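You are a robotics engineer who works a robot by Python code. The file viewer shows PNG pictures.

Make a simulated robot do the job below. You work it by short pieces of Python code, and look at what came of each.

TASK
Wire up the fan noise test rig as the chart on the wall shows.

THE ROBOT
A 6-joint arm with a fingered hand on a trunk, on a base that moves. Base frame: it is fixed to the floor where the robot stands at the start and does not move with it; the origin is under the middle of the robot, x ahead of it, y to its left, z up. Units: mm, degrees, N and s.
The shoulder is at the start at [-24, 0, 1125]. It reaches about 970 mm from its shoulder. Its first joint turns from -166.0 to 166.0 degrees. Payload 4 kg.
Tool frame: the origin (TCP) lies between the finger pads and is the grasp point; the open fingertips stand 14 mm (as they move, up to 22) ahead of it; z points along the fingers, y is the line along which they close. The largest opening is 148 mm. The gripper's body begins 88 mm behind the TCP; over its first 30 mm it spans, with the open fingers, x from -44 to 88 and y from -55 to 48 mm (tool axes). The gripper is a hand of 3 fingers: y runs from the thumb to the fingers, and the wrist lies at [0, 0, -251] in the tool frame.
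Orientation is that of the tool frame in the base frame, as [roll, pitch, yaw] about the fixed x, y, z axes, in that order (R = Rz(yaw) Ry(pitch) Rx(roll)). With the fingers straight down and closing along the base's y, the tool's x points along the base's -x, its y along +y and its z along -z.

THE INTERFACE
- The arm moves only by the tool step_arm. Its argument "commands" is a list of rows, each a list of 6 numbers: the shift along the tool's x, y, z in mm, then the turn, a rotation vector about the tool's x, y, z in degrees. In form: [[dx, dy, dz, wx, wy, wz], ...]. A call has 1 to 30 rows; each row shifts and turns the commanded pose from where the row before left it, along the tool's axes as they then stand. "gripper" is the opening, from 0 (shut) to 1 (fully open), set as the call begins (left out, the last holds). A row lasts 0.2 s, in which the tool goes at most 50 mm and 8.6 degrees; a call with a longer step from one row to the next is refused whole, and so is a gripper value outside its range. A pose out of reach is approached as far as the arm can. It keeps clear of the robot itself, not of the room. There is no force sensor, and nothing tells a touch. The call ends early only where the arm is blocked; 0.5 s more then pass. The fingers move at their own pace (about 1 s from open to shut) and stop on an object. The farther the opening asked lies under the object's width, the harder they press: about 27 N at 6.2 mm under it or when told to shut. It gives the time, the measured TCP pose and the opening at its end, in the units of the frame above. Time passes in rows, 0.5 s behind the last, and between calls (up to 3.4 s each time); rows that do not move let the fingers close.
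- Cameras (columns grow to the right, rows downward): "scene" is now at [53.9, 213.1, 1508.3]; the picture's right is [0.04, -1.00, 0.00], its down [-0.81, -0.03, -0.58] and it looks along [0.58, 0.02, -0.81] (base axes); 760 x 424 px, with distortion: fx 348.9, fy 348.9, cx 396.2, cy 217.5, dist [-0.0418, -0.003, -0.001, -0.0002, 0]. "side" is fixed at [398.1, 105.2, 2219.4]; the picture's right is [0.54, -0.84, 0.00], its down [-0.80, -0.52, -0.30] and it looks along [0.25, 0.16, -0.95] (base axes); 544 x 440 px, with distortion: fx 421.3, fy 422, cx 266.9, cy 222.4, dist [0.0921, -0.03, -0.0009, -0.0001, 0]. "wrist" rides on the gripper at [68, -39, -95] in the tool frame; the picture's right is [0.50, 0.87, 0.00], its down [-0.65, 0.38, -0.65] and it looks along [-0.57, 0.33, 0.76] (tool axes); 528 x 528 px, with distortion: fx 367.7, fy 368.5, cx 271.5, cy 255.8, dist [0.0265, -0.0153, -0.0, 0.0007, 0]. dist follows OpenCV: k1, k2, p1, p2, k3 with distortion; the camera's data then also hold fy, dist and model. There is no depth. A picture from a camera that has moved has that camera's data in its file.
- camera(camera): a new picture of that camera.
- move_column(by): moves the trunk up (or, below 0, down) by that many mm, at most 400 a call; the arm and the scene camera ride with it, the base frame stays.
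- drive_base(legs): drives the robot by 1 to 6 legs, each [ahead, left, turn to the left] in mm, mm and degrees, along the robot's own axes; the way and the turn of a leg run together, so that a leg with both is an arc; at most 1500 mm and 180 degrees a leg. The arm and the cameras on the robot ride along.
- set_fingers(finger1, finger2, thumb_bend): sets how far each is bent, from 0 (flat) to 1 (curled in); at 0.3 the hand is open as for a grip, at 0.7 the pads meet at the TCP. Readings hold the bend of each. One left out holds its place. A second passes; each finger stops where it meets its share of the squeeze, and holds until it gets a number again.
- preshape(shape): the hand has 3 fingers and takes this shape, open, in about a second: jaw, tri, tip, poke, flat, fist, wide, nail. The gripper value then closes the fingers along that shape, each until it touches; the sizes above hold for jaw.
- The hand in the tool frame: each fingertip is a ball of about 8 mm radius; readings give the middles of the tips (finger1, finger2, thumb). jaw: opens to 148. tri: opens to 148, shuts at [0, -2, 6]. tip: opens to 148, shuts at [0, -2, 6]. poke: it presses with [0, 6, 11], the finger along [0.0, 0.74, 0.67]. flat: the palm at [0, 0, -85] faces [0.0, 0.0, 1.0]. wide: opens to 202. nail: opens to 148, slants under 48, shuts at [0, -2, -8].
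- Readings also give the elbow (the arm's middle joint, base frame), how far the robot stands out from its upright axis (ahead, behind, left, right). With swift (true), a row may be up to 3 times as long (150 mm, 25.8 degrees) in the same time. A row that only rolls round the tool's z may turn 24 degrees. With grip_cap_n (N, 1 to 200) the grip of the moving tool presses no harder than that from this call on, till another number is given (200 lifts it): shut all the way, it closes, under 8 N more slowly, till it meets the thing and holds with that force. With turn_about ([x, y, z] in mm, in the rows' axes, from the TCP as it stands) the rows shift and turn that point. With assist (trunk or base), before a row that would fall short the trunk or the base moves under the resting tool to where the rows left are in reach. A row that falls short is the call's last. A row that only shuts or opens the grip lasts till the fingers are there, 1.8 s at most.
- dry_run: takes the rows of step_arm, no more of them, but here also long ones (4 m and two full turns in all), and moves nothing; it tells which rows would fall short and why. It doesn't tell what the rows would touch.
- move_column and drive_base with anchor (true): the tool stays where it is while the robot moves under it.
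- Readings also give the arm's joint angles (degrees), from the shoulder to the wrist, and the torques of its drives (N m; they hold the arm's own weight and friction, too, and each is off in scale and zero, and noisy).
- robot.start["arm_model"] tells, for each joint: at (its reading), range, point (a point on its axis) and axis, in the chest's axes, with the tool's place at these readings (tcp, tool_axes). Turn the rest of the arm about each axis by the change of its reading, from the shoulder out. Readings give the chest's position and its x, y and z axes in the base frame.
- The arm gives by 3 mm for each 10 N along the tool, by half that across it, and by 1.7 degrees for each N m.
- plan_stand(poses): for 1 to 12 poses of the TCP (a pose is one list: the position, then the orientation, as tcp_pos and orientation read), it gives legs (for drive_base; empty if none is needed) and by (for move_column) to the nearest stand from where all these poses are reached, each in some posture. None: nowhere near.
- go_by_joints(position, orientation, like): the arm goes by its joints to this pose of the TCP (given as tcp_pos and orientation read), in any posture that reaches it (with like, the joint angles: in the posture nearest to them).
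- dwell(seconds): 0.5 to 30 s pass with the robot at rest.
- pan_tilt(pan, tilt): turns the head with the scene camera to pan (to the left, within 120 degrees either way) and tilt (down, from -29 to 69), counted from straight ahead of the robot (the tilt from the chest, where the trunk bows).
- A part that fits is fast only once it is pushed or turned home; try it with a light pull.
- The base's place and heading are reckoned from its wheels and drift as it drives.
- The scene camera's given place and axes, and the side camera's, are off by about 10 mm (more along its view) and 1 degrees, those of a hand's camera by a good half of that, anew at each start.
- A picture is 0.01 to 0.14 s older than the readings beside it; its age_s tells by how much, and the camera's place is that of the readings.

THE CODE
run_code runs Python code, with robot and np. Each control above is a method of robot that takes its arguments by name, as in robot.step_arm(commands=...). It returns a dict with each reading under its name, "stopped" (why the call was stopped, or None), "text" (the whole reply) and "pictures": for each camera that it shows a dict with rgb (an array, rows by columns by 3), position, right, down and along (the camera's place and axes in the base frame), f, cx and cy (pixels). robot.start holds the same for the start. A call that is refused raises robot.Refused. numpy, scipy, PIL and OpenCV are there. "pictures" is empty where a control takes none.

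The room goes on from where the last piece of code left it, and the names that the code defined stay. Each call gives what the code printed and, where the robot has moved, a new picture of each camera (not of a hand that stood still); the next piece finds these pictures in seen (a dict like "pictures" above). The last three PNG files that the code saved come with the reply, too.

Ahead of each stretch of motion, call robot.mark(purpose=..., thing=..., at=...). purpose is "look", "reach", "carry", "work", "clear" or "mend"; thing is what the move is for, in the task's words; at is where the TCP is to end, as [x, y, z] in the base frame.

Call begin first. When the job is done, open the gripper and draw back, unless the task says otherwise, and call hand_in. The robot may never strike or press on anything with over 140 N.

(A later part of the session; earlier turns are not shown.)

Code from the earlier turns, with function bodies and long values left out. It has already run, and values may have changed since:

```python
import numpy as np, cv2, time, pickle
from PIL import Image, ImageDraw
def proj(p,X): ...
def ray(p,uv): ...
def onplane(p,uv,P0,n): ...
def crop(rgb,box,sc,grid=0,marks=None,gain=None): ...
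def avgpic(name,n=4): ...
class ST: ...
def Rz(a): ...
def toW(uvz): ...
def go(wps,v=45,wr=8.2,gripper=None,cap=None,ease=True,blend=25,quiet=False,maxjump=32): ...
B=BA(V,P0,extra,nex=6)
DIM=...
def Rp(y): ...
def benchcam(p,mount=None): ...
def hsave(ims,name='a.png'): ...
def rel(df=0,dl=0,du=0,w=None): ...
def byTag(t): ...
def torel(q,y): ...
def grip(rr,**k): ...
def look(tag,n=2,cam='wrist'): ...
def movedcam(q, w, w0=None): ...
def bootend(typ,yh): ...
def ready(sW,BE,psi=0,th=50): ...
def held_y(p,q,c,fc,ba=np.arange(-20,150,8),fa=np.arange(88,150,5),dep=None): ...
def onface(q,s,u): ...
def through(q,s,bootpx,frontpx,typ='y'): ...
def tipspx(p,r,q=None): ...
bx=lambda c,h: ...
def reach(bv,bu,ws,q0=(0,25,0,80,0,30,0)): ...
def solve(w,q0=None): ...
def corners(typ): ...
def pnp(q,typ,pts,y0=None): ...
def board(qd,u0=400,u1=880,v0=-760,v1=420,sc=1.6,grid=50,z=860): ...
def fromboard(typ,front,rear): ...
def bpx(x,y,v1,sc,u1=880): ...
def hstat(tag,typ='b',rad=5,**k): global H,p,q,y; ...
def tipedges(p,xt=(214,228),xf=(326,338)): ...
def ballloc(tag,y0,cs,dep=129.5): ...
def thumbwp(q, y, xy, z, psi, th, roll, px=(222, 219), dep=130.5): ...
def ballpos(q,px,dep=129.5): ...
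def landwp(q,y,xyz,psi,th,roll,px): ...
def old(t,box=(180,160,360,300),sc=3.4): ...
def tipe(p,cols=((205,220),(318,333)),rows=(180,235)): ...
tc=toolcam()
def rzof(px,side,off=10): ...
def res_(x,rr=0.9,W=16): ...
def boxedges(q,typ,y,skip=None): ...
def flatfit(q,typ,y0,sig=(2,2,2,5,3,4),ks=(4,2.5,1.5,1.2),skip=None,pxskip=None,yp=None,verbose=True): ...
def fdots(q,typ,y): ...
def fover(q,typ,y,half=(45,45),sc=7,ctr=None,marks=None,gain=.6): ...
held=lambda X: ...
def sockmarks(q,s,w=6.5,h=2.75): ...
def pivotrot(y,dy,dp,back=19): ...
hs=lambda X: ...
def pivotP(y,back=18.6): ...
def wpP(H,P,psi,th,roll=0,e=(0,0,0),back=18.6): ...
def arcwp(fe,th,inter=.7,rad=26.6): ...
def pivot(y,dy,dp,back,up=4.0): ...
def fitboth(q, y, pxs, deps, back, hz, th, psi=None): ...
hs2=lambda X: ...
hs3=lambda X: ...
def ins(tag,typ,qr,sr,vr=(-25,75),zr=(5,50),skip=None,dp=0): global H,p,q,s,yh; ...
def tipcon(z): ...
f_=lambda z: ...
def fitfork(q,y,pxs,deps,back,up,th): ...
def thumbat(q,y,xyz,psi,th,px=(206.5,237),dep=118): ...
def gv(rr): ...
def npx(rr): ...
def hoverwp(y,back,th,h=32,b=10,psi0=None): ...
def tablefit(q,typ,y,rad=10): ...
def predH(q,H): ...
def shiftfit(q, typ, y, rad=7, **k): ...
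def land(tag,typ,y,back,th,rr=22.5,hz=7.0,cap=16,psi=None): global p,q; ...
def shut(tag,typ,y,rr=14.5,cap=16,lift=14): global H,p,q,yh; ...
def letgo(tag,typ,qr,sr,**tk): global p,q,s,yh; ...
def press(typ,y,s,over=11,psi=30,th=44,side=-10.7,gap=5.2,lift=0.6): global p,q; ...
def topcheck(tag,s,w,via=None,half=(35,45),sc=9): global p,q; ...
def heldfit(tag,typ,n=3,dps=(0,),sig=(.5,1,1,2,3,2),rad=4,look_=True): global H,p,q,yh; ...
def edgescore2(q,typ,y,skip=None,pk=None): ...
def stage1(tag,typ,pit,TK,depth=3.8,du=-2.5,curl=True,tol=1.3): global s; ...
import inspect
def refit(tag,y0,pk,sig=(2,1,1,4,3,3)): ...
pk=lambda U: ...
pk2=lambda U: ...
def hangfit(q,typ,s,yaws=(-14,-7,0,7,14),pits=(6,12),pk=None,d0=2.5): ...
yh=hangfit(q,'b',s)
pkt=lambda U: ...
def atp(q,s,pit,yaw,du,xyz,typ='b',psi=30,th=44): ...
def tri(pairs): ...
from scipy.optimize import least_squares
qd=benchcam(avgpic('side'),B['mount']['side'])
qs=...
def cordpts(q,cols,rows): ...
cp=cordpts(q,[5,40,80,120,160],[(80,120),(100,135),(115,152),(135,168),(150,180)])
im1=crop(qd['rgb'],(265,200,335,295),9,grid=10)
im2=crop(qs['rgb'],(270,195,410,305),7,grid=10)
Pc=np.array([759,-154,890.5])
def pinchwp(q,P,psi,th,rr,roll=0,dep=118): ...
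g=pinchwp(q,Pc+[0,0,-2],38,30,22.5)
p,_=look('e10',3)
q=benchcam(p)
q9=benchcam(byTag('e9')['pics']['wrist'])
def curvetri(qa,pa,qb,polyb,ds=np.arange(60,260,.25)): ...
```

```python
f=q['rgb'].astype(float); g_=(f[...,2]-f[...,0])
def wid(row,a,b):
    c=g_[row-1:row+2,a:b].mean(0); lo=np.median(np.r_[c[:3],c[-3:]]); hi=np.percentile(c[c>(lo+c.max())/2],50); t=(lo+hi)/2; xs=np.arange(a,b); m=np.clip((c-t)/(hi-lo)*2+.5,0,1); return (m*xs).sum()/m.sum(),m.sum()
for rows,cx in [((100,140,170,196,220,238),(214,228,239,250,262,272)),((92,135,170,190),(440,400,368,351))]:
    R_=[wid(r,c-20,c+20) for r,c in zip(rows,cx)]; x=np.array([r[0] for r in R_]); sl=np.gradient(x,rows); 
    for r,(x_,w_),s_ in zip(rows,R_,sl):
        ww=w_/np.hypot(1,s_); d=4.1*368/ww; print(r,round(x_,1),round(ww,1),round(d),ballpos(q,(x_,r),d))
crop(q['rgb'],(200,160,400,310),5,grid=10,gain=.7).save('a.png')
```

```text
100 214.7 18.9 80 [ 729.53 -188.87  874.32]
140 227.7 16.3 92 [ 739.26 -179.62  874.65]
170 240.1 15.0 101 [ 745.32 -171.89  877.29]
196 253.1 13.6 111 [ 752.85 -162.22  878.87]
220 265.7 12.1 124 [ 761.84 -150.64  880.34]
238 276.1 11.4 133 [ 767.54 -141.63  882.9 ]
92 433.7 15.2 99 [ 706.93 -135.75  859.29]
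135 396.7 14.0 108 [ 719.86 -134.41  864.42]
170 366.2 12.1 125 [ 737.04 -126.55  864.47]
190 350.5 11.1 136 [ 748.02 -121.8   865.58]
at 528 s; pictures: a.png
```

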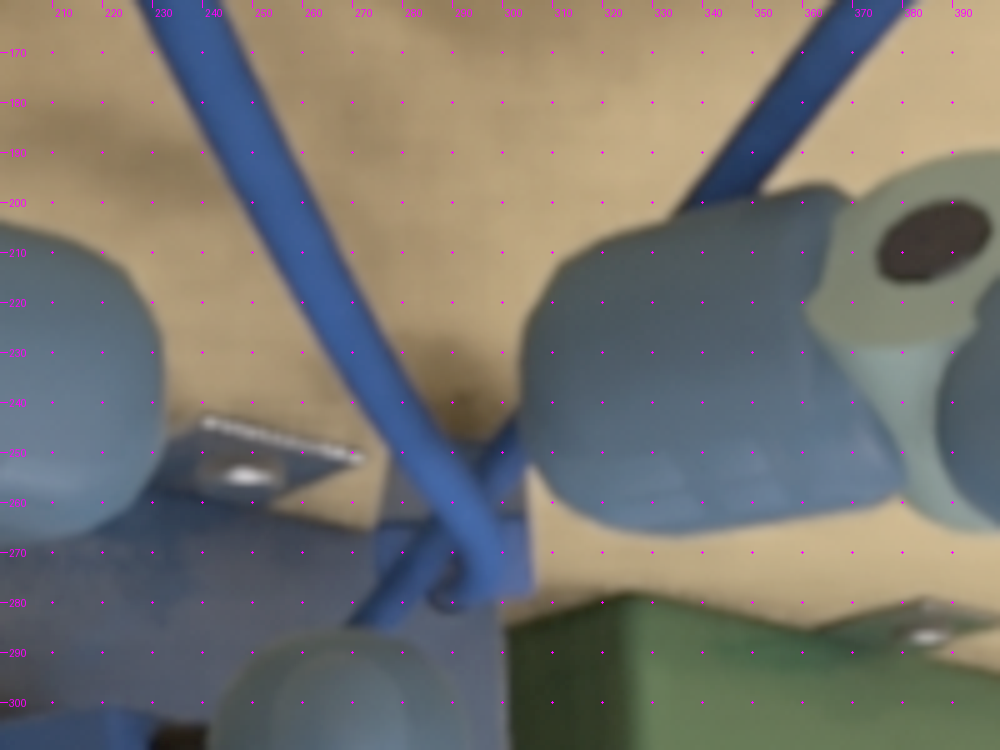

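```python
qs2=benchcam(avgpic('scene'),B['mount'].get('scene')) if B['mount'].get('scene') is not None else benchcam(avgpic('scene'))
print(B['mount'].keys(),qs['position'],qs2['position'])
im1=crop(qs['rgb'],(270,195,410,305),7,grid=10); im2=crop(qs2['rgb'],(270,195,410,305),7,grid=10)
d=ImageDraw.Draw(im2)
for O,col in [(3.3,'red'),(3.7,'lime'),(4.1,'cyan')]:
    X=np.array([ballpos(q,(x_,r),O*368/ww) for x_,r,ww in [(214.7,100,18.9),(227.7,140,16.3),(240.1,170,15),(253.1,196,13.6),(433.7,92,15.2),(396.7,135,14),(366.2,170,12.1)]])
    for u in proj(qs2,X): x_,y_=(u-(270,195)+.5)*7; d.ellipse([x_-2,y_-2,x_+2,y_+2],fill=col)
    print(O,X.ravel())
hsave([im1,im2])
```

```text
dict_keys(['wrist', 'scene', 'side']) [ 264.11  -30.64 1349.6 ] [ 264.25  -30.61 1349.6 ]
3.3 [ 718.2  -194.84  885.63  726.16 -187.33  885.8   730.95 -181.15  888.    736.79 -173.52  889.42  700.09 -151.93  873.39  710.44 -150.98  877.65  724.09
 -144.91  877.87]
3.7 [ 723.86 -191.86  879.98  732.78 -183.43  880.17  738.15 -176.5   882.63  744.7  -167.95  884.23  703.55 -143.74  866.26  715.15 -142.68  871.02  730.46
 -135.87  871.28]
4.1 [ 729.51 -188.87  874.33  739.4  -179.54  874.53  745.35 -171.86  877.27  752.6  -162.38  879.03  707.01 -135.55  859.12  719.86 -134.38  864.4   736.82
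 -126.83  864.69]
at 528 s; pictures: a.png
```

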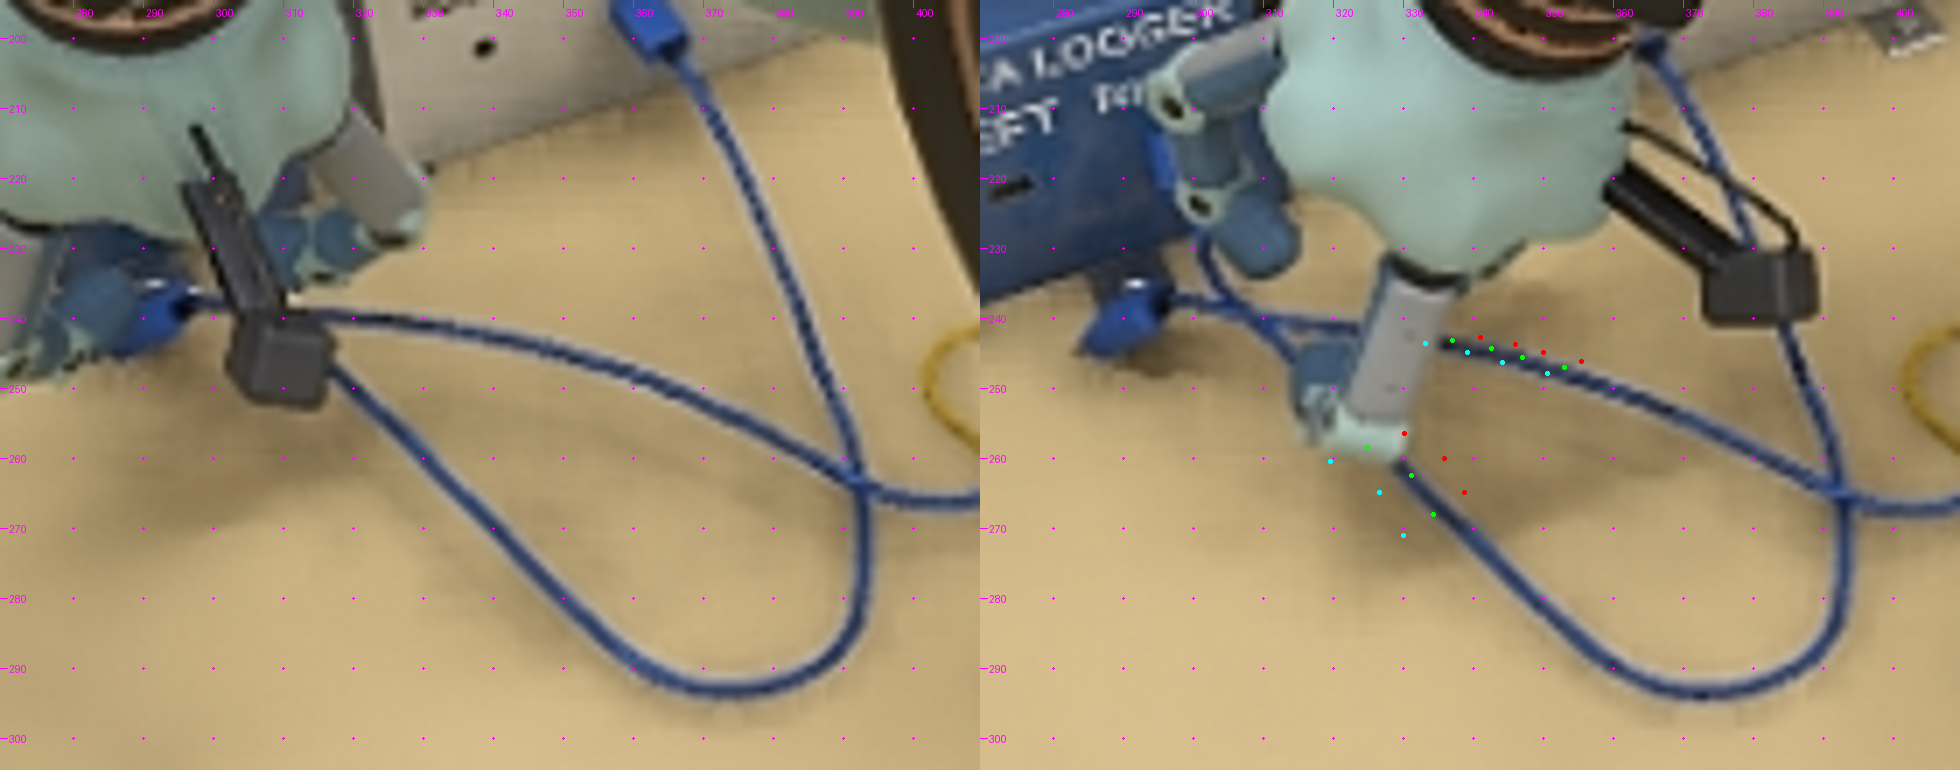

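```python
go([rel(0,2,-2.5)],v=5,gripper=gv(10),cap=10)
grip(10)
go([rel(-3,2,12)],v=10)
p,_=look('e11',2); q=benchcam(p)
```

```text
t 528.7 2 rows; at [ 758.73 -152.42  887.33   38.     30.      0.  ] err [-1.2   1.36  0.93  0.1  -0.12  0.29] q [2.9, 16.0, 0.0, 93.4, 32.8, 39.9, -124.2]
t 529.4 [-3.23  8.21 -9.3   8.42 -0.82 -8.6  -4.48 -8.15 -9.6 ]
t 530.6 3 rows; at [ 755.14 -152.69  899.33   38.     30.      0.  ] err [-0.15  3.61 -0.07  0.1  -0.12  0.29] q [2.9, 14.8, 0.0, 93.3, 32.0, 41.0, -123.2]
at 531 s; pictures: scene, wrist, side
```

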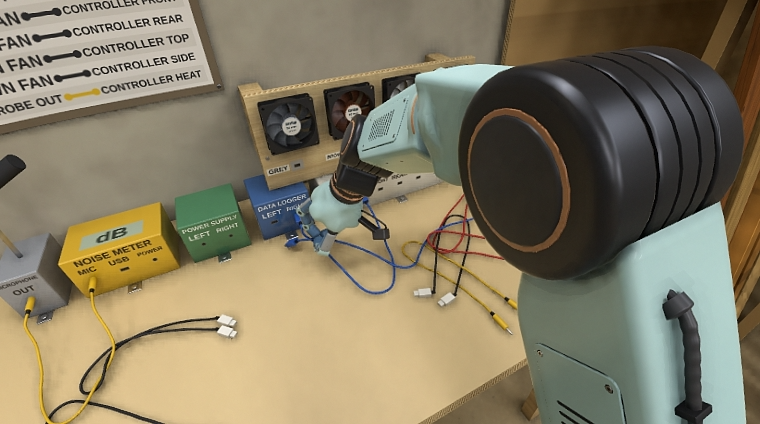

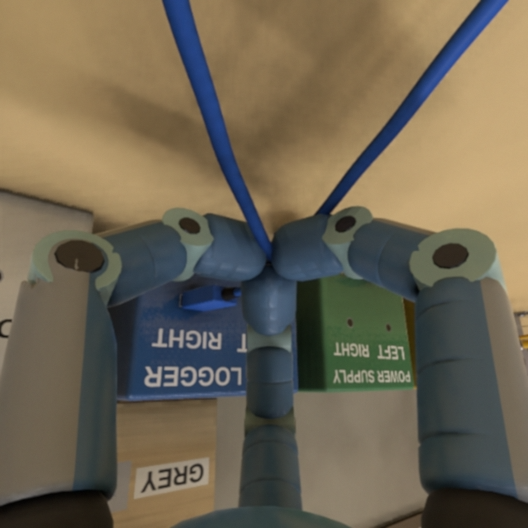

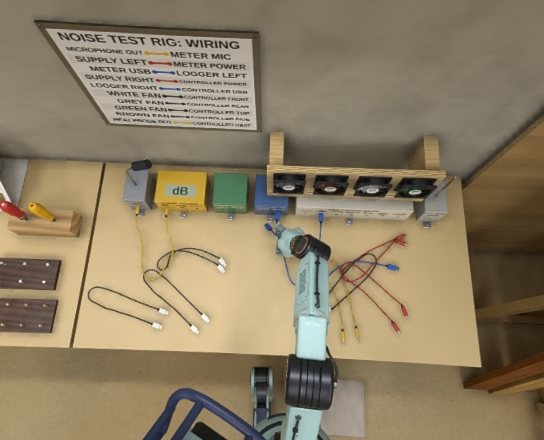

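```python
w=np.array([605,-45,876,-5,32,0.])
robot.mark(purpose='mend',thing='blue plug, towed clear by its cord',at=list(np.round(toW(w[:3]),0)))
go([np.array([715,-110,900,25,30,0.]),np.array([655,-50,893,8,31,0.]),w],v=[25,30,22],wr=6,maxjump=36)
p,_=look('e12',2); q=benchcam(p)
```

```text
t 532.8 9 rows; at [605. -45. 876.  -5.  32.   0.] err [ 0.96  3.13  0.74  0.34 -0.37  0.2 ] q [-27.8, -1.6, 0.0, 125.3, -53.3, 25.8, 14.1]
at 533 s; pictures: scene, wrist, side
```

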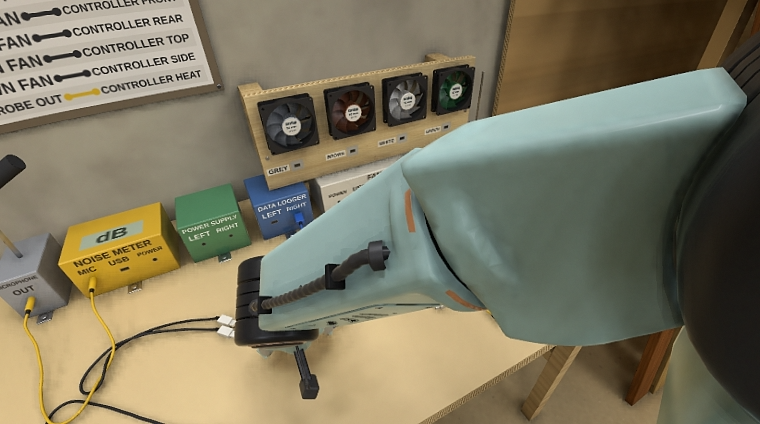

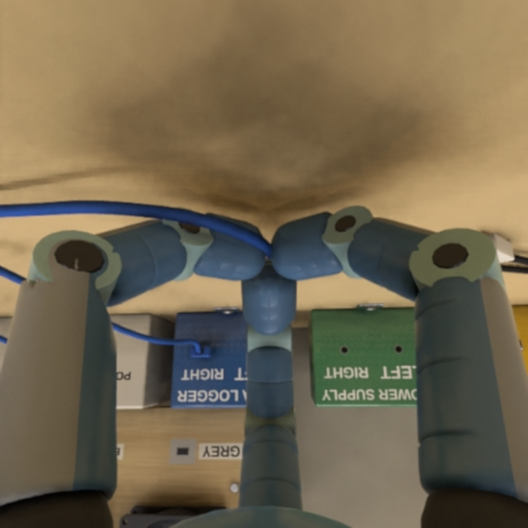

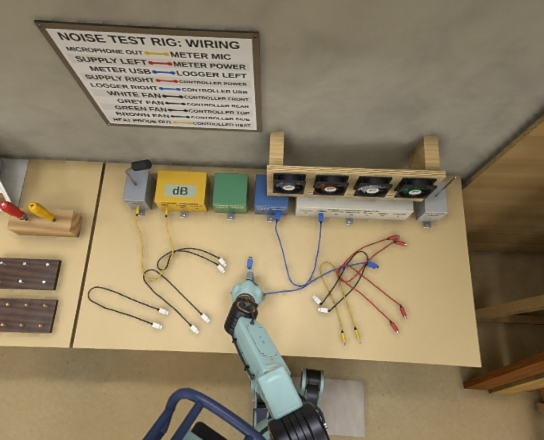

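```python
qd=benchcam(avgpic('side'),B['mount']['side']); board(qd,560,780,-160,80,4,grid=20).save('b.png')
print(onplane(qd,[(250,257),(250,269)],np.array([0,0,862.]),np.array([0,0,1.])))
```

```text
[[704.59 -37.94 862.  ]
 [664.6  -39.67 862.  ]]
at 533 s; pictures: b.png
```

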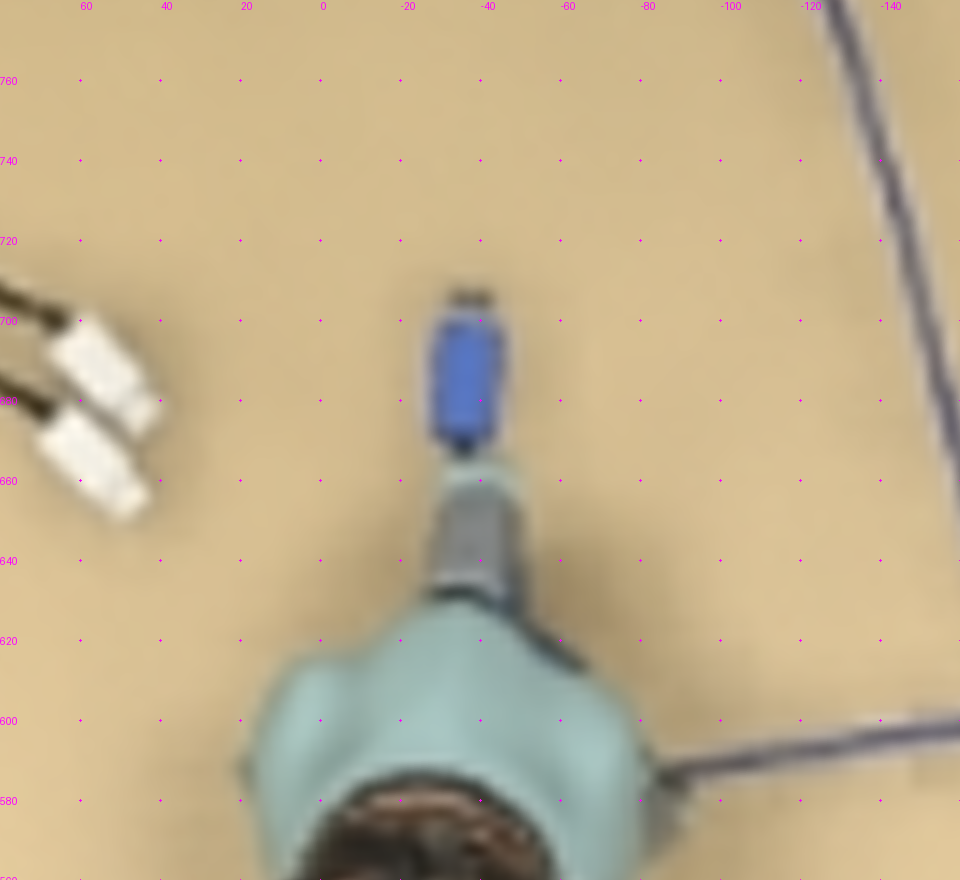

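```python
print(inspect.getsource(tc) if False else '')
def tool_ray(L,px):
    pp=L['pics']['wrist']; r=L['r']
    from scipy.spatial.transform import Rotation as Rot
    R=Rot.from_euler('xyz',r['orientation'],degrees=True).as_matrix(); o=R.T@(np.array(pp['position'])-r['tcp_pos']); d=R.T@ray(pp,[px])[0]; return o,d
for t,pxs in [('e9',[(147,208),(30,250)]),('e5x',[(167,217),(51,252)]),('e11',[(189,225),(79,257)])]:
    L=byTag(t); print(t,L['r']['fingertips'],L['r']['bend'])
    for px in pxs:
        o,d=tool_ray(L,px); print('  ',[np.round(o+d*(x0-o[0])/d[0],1) for x0 in (7,9)], 'depth',np.round((8-o[0])/d[0]*(d@tool_ray(L,(271.5,255.8))[1]/np.linalg.norm(tool_ray(L,(271.5,255.8))[1])),1))
```

```text
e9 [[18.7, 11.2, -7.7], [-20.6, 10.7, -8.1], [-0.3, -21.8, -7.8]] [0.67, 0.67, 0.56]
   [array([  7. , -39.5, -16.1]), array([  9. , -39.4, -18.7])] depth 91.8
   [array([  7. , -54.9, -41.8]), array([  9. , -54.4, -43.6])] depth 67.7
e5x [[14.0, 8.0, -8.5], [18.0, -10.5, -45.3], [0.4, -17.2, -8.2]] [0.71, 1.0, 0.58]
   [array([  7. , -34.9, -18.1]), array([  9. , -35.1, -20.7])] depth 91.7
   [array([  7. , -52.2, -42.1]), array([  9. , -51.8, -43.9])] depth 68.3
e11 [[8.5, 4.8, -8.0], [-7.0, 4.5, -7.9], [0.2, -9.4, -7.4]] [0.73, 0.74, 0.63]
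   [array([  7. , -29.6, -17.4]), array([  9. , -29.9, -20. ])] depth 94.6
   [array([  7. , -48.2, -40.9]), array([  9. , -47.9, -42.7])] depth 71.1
at 533 s; pictures: none, as the robot has not moved
```

```python
yb=fromboard('b',(700,-37.5),(670,-36)); h=hoverwp(yb,25,42); print(yb,h)
robot.mark(purpose='reach',thing='blue plug',at=list(np.round(toW(h[:3]),0)))
go([ST.w+[0,0,-3,0,0,0]],v=6,gripper=gv(22.5),cap=16)
go([ST.w+[20,4,20,0,3,0],h],v=[14,20],wr=6,maxjump=36)
p,_=look('f1',3); q=benchcam(p); y=tablefit(q,'b',yb); print(y); hsave([fover(q,'b',y,(60,50),7)])
```

```text
[699.03 -37.45 862.05  -2.86   0.     0.  ] [665.08 -38.7  900.    -2.86  42.     0.  ]
t 533.8 1 rows; at [605. -45. 873.  -5.  32.   0.] err [-0.55  2.73  1.64  0.44 -0.37  0.2 ] q [-27.8, -1.3, 0.0, 125.5, -54.0, 25.6, 15.0]
t 535.5 6 rows; at [665.08 -38.7  900.    -2.86  42.     0.  ] err [-3.26  2.27  1.74 -0.04 -0.22  0.23] q [-26.7, 1.1, 0.0, 121.4, -74.6, 22.9, 30.9]
flat [695.56 -38.89 861.95 -13.85  -0.04   3.76] +- [0.84 0.13 0.35 0.42 0.37 1.01] n 50 med 0.30
[695.56 -38.89 861.95 -13.85  -0.04   3.76]
at 536 s; pictures: scene, wrist, side, a.png
```

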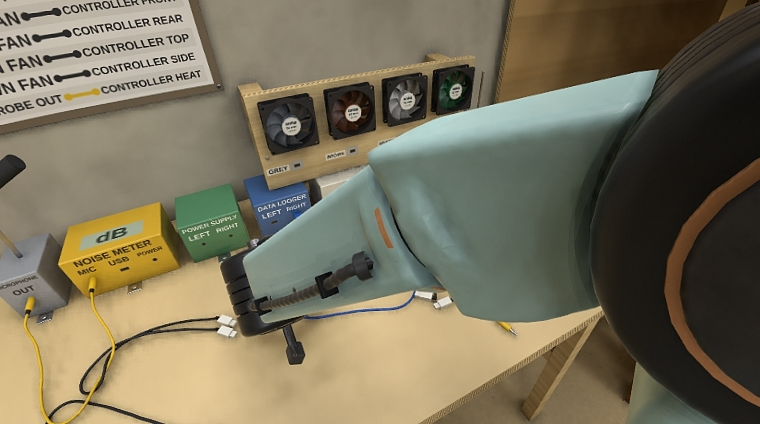

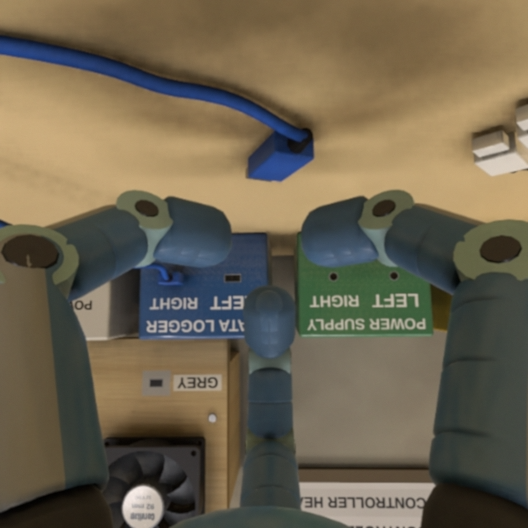

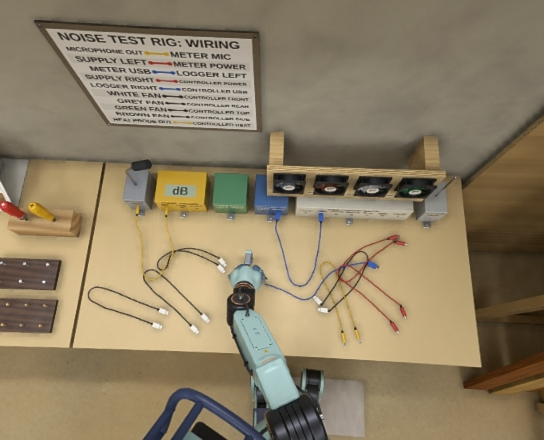

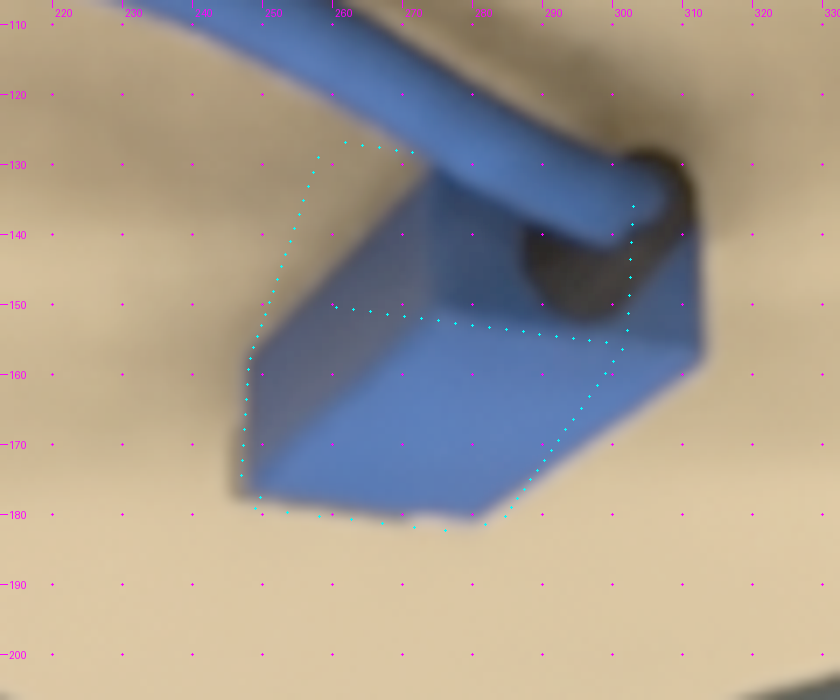

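```python
def tablefit2(q,typ,yb,dyaws=(-25,-12,0,12,25),rad=10,back=12):
    best=None
    for dy in dyaws:
        y0=pivot(yb,dy,0,back); y1=shiftfit(q,typ,y0,rad=rad,sig=(3,3,3,6,.5,1),ks=(3,2,1.5,1.2),verbose=False); sc=edgescore2(q,typ,y1,None,None)
        if best is None or sc>best[0]: best=(sc,y1)
    print('table',best[1],'score %.1f'%best[0]); return best[1]
y=tablefit2(q,'b',y)
im=board(q,620,720,-110,10,7,grid=10,z=861).resize((840,700)); hsave([fover(q,'b',y,(60,50),7),im])
```

```text
table [699.15 -40.02 860.6  -26.88  -0.14  -1.09] score 37.3
at 536 s; pictures: a.png
```

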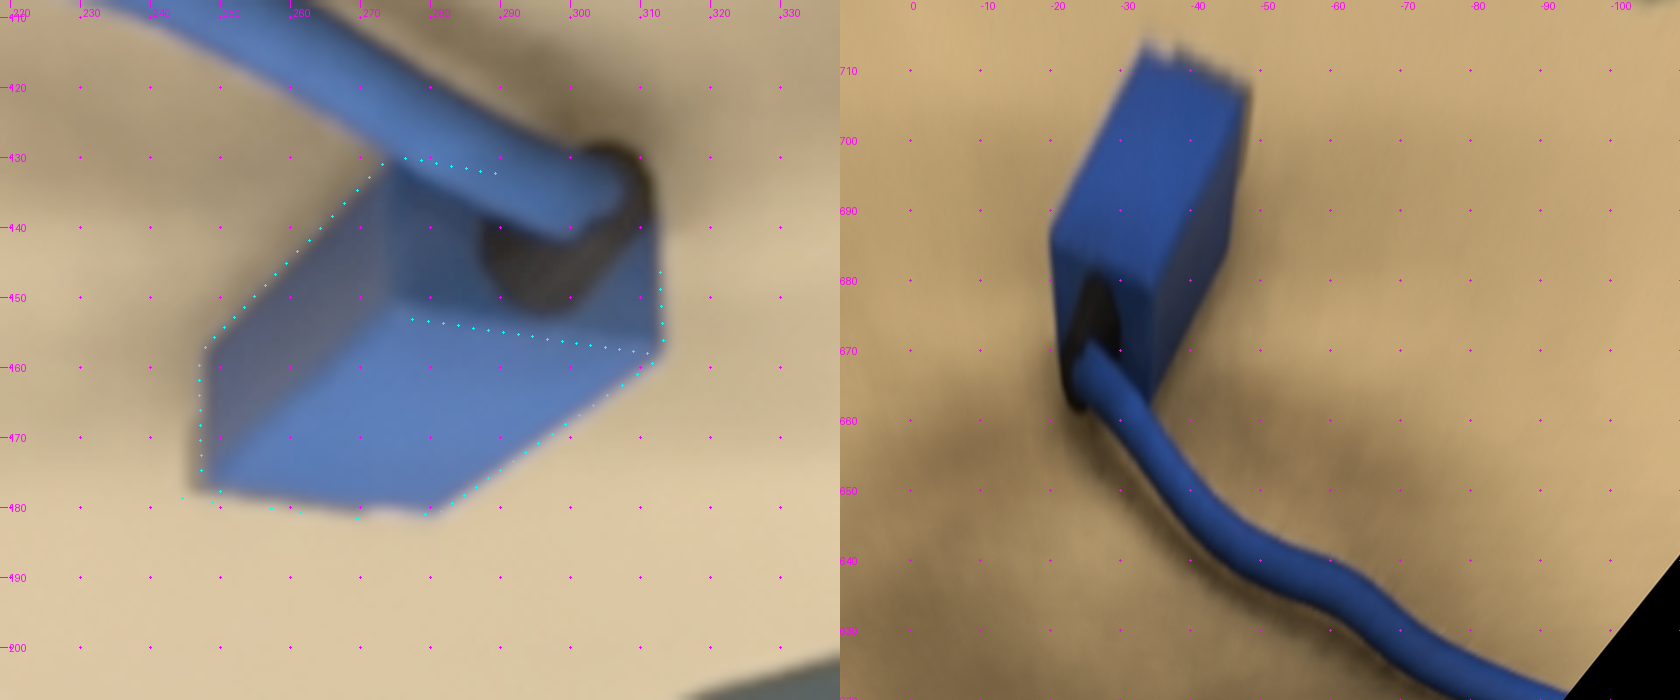

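```python
y[2]=862.05; y[:2]=onplane(q,proj(q,np.array([[699.15,-40.02,860.6]])),np.array([0,0,862.05]),np.array([0,0,1.]))[0][:2]; y[4:]=0; print(y)
y2,A,im=land('f2','b',y,25.5,42); print(y2,ST.w); hsave([im])
```

```text
[695.24 -39.77 862.05 -26.88   0.     0.  ]
t 537.5 8 rows; at [674.82 -31.14 868.38 -27.08  42.    -0.3 ] err [-1.8   1.47  2.26  0.45 -0.26  0.15] q [-33.5, 11.7, 0.0, 112.5, -70.6, 43.8, 50.2]
flat [698.27 -41.46 860.41 -27.14  -0.32  -0.51] +- [0.42 0.23 0.09 0.22 0.19 0.46] n 87 med 0.08
balls [-29.13 -19.09  10.63 -29.49  19.7   10.54] edges [203.  206.8]
[698.27 -41.46 860.41 -27.14  -0.32  -0.51] [674.82 -31.14 868.38 -27.08  42.    -0.3 ]
at 538 s; pictures: scene, wrist, side, a.png
```

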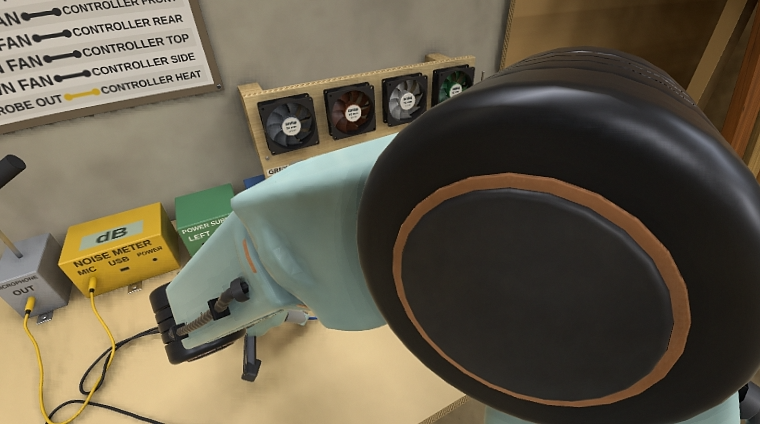

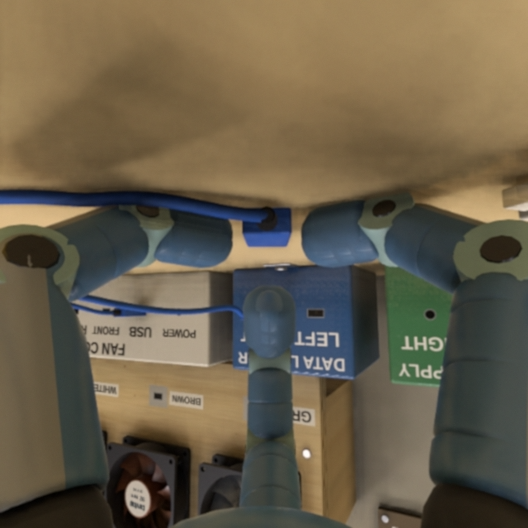

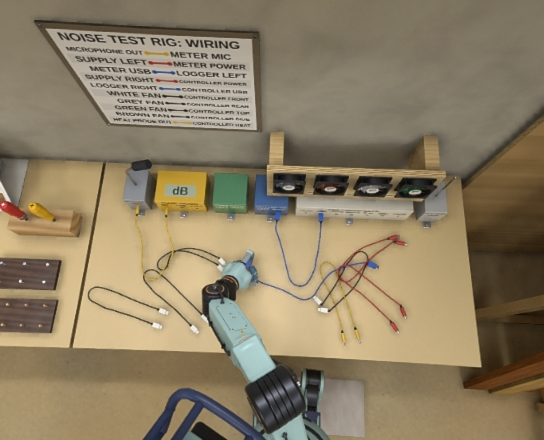

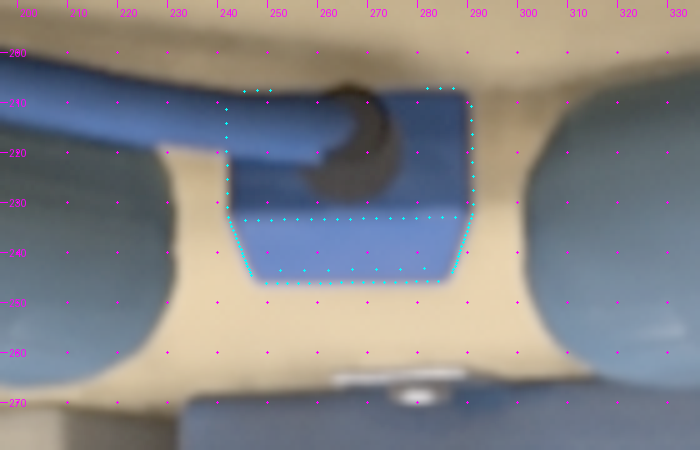

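```python
def reland(tag,typ,y,back,th,rr=22.5,hz=6.7):
    global p,q
    g=fitboth(q,y,npx(rr),[117,117],back,hz,th); go([g],v=4,wr=4)
    p,_=look(tag,2); q=benchcam(p); y2=shiftfit(q,typ,y,rad=4,sig=(2,3,3,3,.5,1),ks=(2.5,1.5,1.2))
    A=np.array([(ballpos(q,(px[0],px[1]+1.5),117)-y2[:3]+[0,0,DIM[typ]['H']/2])@Rz(y2[3]) for px in npx(rr)]); print('balls',A.ravel(),'edges',tipe(p))
    return y2,A,fover(q,typ,y2,(70,45),5,ctr=(267,235))
y2,A,im=reland('f3','b',y2,26.5,42); hsave([im]); print(ST.w)
```

```text
t 538.6 3 rows; at [677.2  -32.75 864.97 -27.61  42.    -0.17] err [-2.23  2.47  5.05  0.63 -0.56 -0.37] q [-33.4, 12.2, 0.0, 111.8, -69.4, 44.2, 49.2]
flat [698.57 -42.79 860.88 -27.44  -0.25  -0.44] +- [0.42 0.23 0.09 0.22 0.18 0.44] n 86 med 0.06
balls [-28.66 -19.27  10.13 -28.89  19.52   9.77] edges [204.8 209.9]
[677.2  -32.75 864.97 -27.61  42.    -0.17]
at 539 s; pictures: scene, wrist, side, a.png
```

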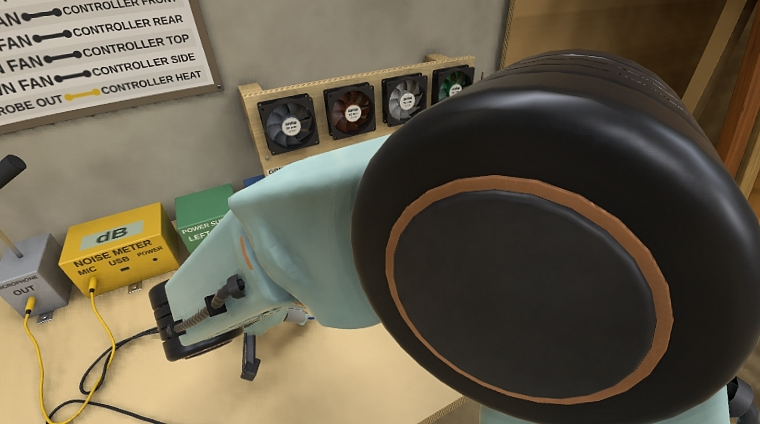

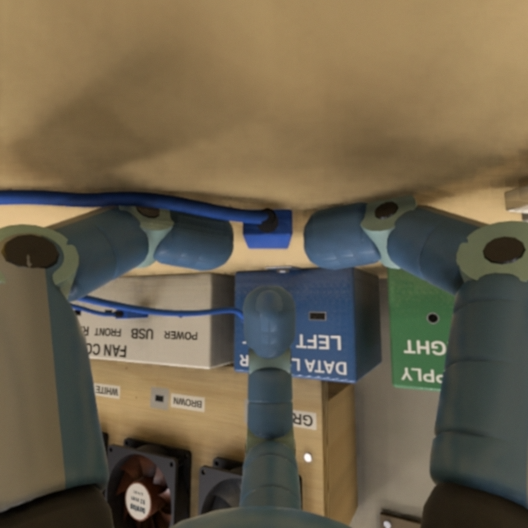

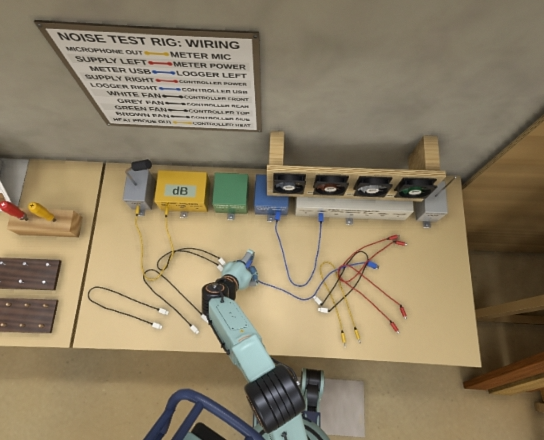

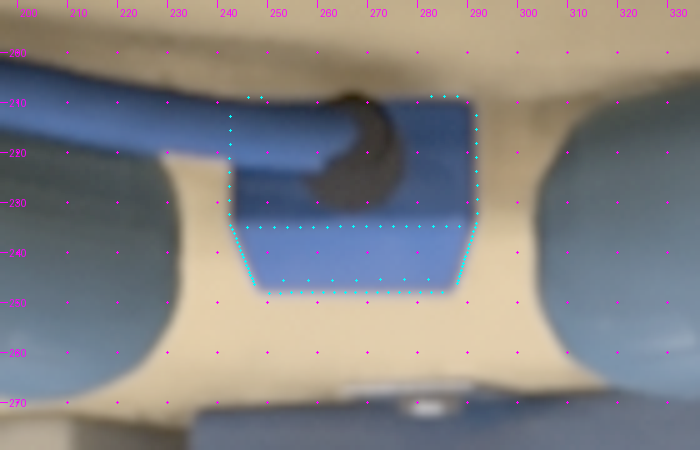

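```python
robot.mark(purpose='carry',thing='blue plug to LOGGER LEFT',at=list(np.round(toW(np.array([800,-80,902.])),0)))
im=shut('f4','b',y2,lift=17); print(yh); hsave([im])
```

```text
t 539.3 [ -7.4   15.59  -8.5   15.37   0.02  -7.3   -7.8  -14.32  -7.9 ]
t 540.6 4 rows; at [677.2  -32.75 881.97 -27.61  42.    -0.17] err [ 0.27  2.94  1.32  0.29 -0.    0.03] q [-33.5, 10.8, 0.0, 111.4, -68.6, 44.9, 48.0]
flat [701.31 -42.63 872.11 -29.     1.4    1.03] +- [0.71 0.39 0.14 0.33 0.32 0.59] n 42 med 0.24
tips [ -3.12  14.39  -7.8    8.46  -0.15 -10.2   -8.35 -14.46  -6.2 ] width 9.2 theta_eff 40.59562008744159 pinch [-26.45  -1.55  10.22]
[701.31 -42.63 872.11 -29.     1.4    1.03]
at 541 s; pictures: scene, wrist, side, a.png
```

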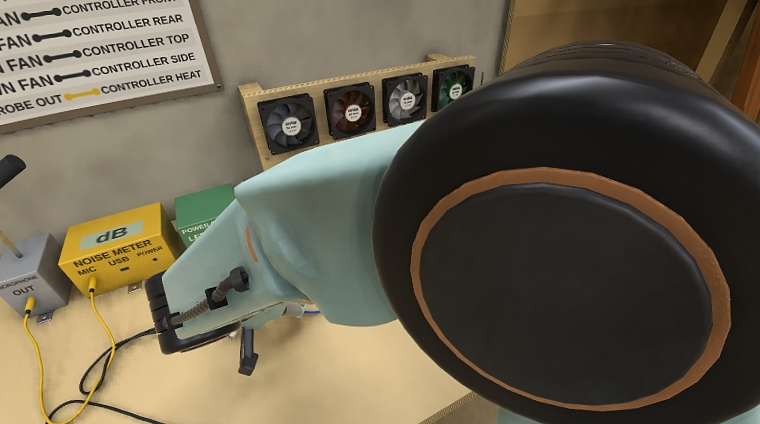

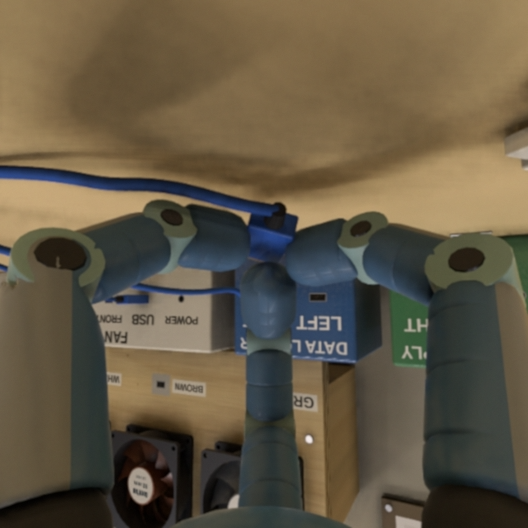

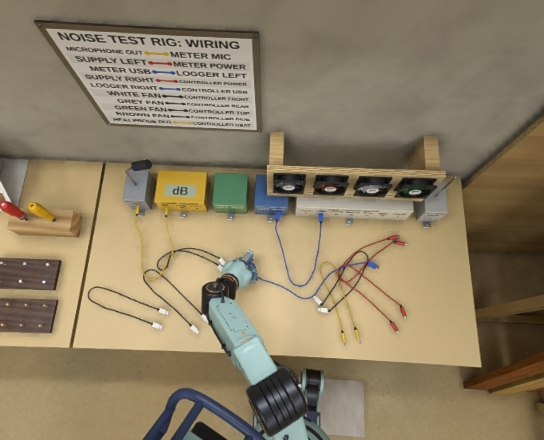

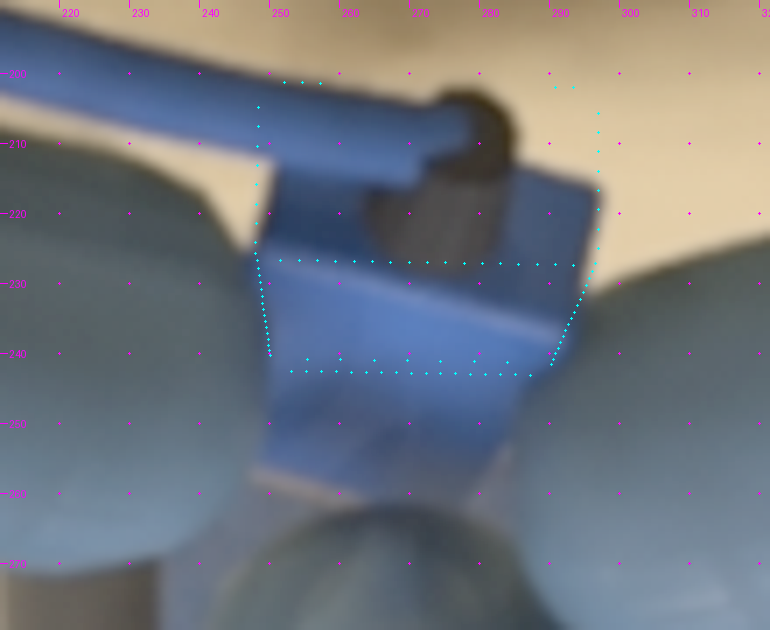

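```python
C=np.array([[-28.1,-7.7,4.2],[-28.1,7.7,4.2],[-28.1,7.7,-4.2],[0,-7.7,4.2]])
U=np.array([(248,225),(292,238),(297.5,216),(247.5,257)])
r_=least_squares(lambda y:(proj(q,C@Rp(y).T+y[:3])-U).ravel(),np.r_[701,-42,876,-29,12,15.]); print(r_.x,np.abs(r_.fun).max())
pkf=lambda U:(np.hypot(U[:,0]-268,U[:,1]-290)<30)|((U[:,0]>284)&(U[:,1]>240))|((U[:,0]<253)&(U[:,1]>228)&(U[:,1]<254))
yh=flatfit(q,'b',r_.x,sig=(3,2,2,4,4,4),ks=(2,1.5,1.2),pxskip=pkf); H=torel(q,yh); print('theta_eff',ST.w[4]-yh[4])
hsave([fover(q,'b',yh,(55,45),9,ctr=(267,235))])
print(ST.r['fingertips'],ST.r['bend'])
```

```text
[704.93 -45.45 879.88 -31.16  15.55  16.89] 0.5140471296586213
flat [704.41 -45.03 879.16 -30.69  13.73  15.72] +- [0.86 0.35 0.27 0.61 0.61 0.68] n 43 med 0.10
theta_eff 28.274966106352398
[[9.9, 10.9, -7.8], [-7.4, 4.1, -10.2], [0.0, -16.7, -6.2]] [0.72, 0.74, 0.6]
at 541 s; pictures: a.png
```

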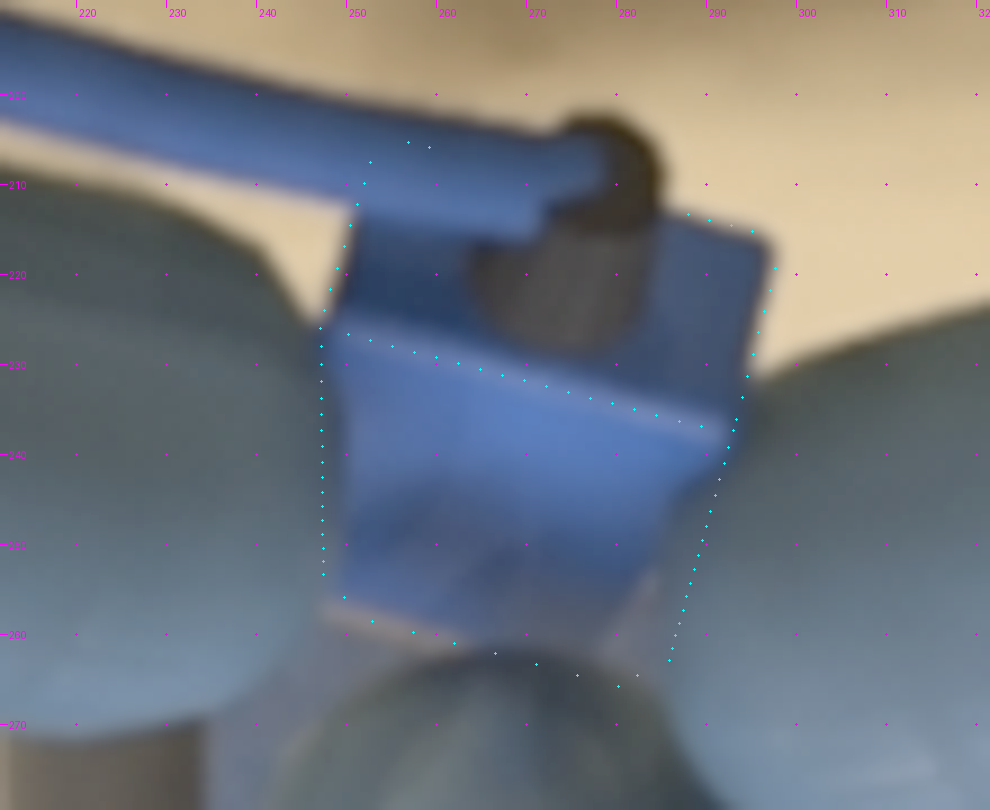

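```python
Q={t:benchcam(byTag(t)['pics']['wrist']) for t in ['f1','f2','e12','e9','e7']}
hsave([crop(Q['f1']['rgb'],(90,350,250,528),5,grid=10,gain=.6),crop(Q['f2']['rgb'],(90,350,330,528),4,grid=10,gain=.6)],'a.png')
qs=benchcam(avgpic('scene'),B['mount']['scene'])
hsave([crop(qs['rgb'],(235,70,385,200),7,grid=10,gain=.7),crop(Q['e12']['rgb'],(110,420,260,528),6,grid=10,gain=.6)],'b.png')
for t in Q: print(t,Q[t]['position'])
```

```text
f1 [547.18 -30.33 916.93]
f2 [569.69  25.04 886.39]
e12 [495.23 -32.02 913.24]
e9 [ 671.6  -102.44  968.99]
e7 [ 699.73 -145.37  902.26]
at 541 s; pictures: a.png, b.png
```

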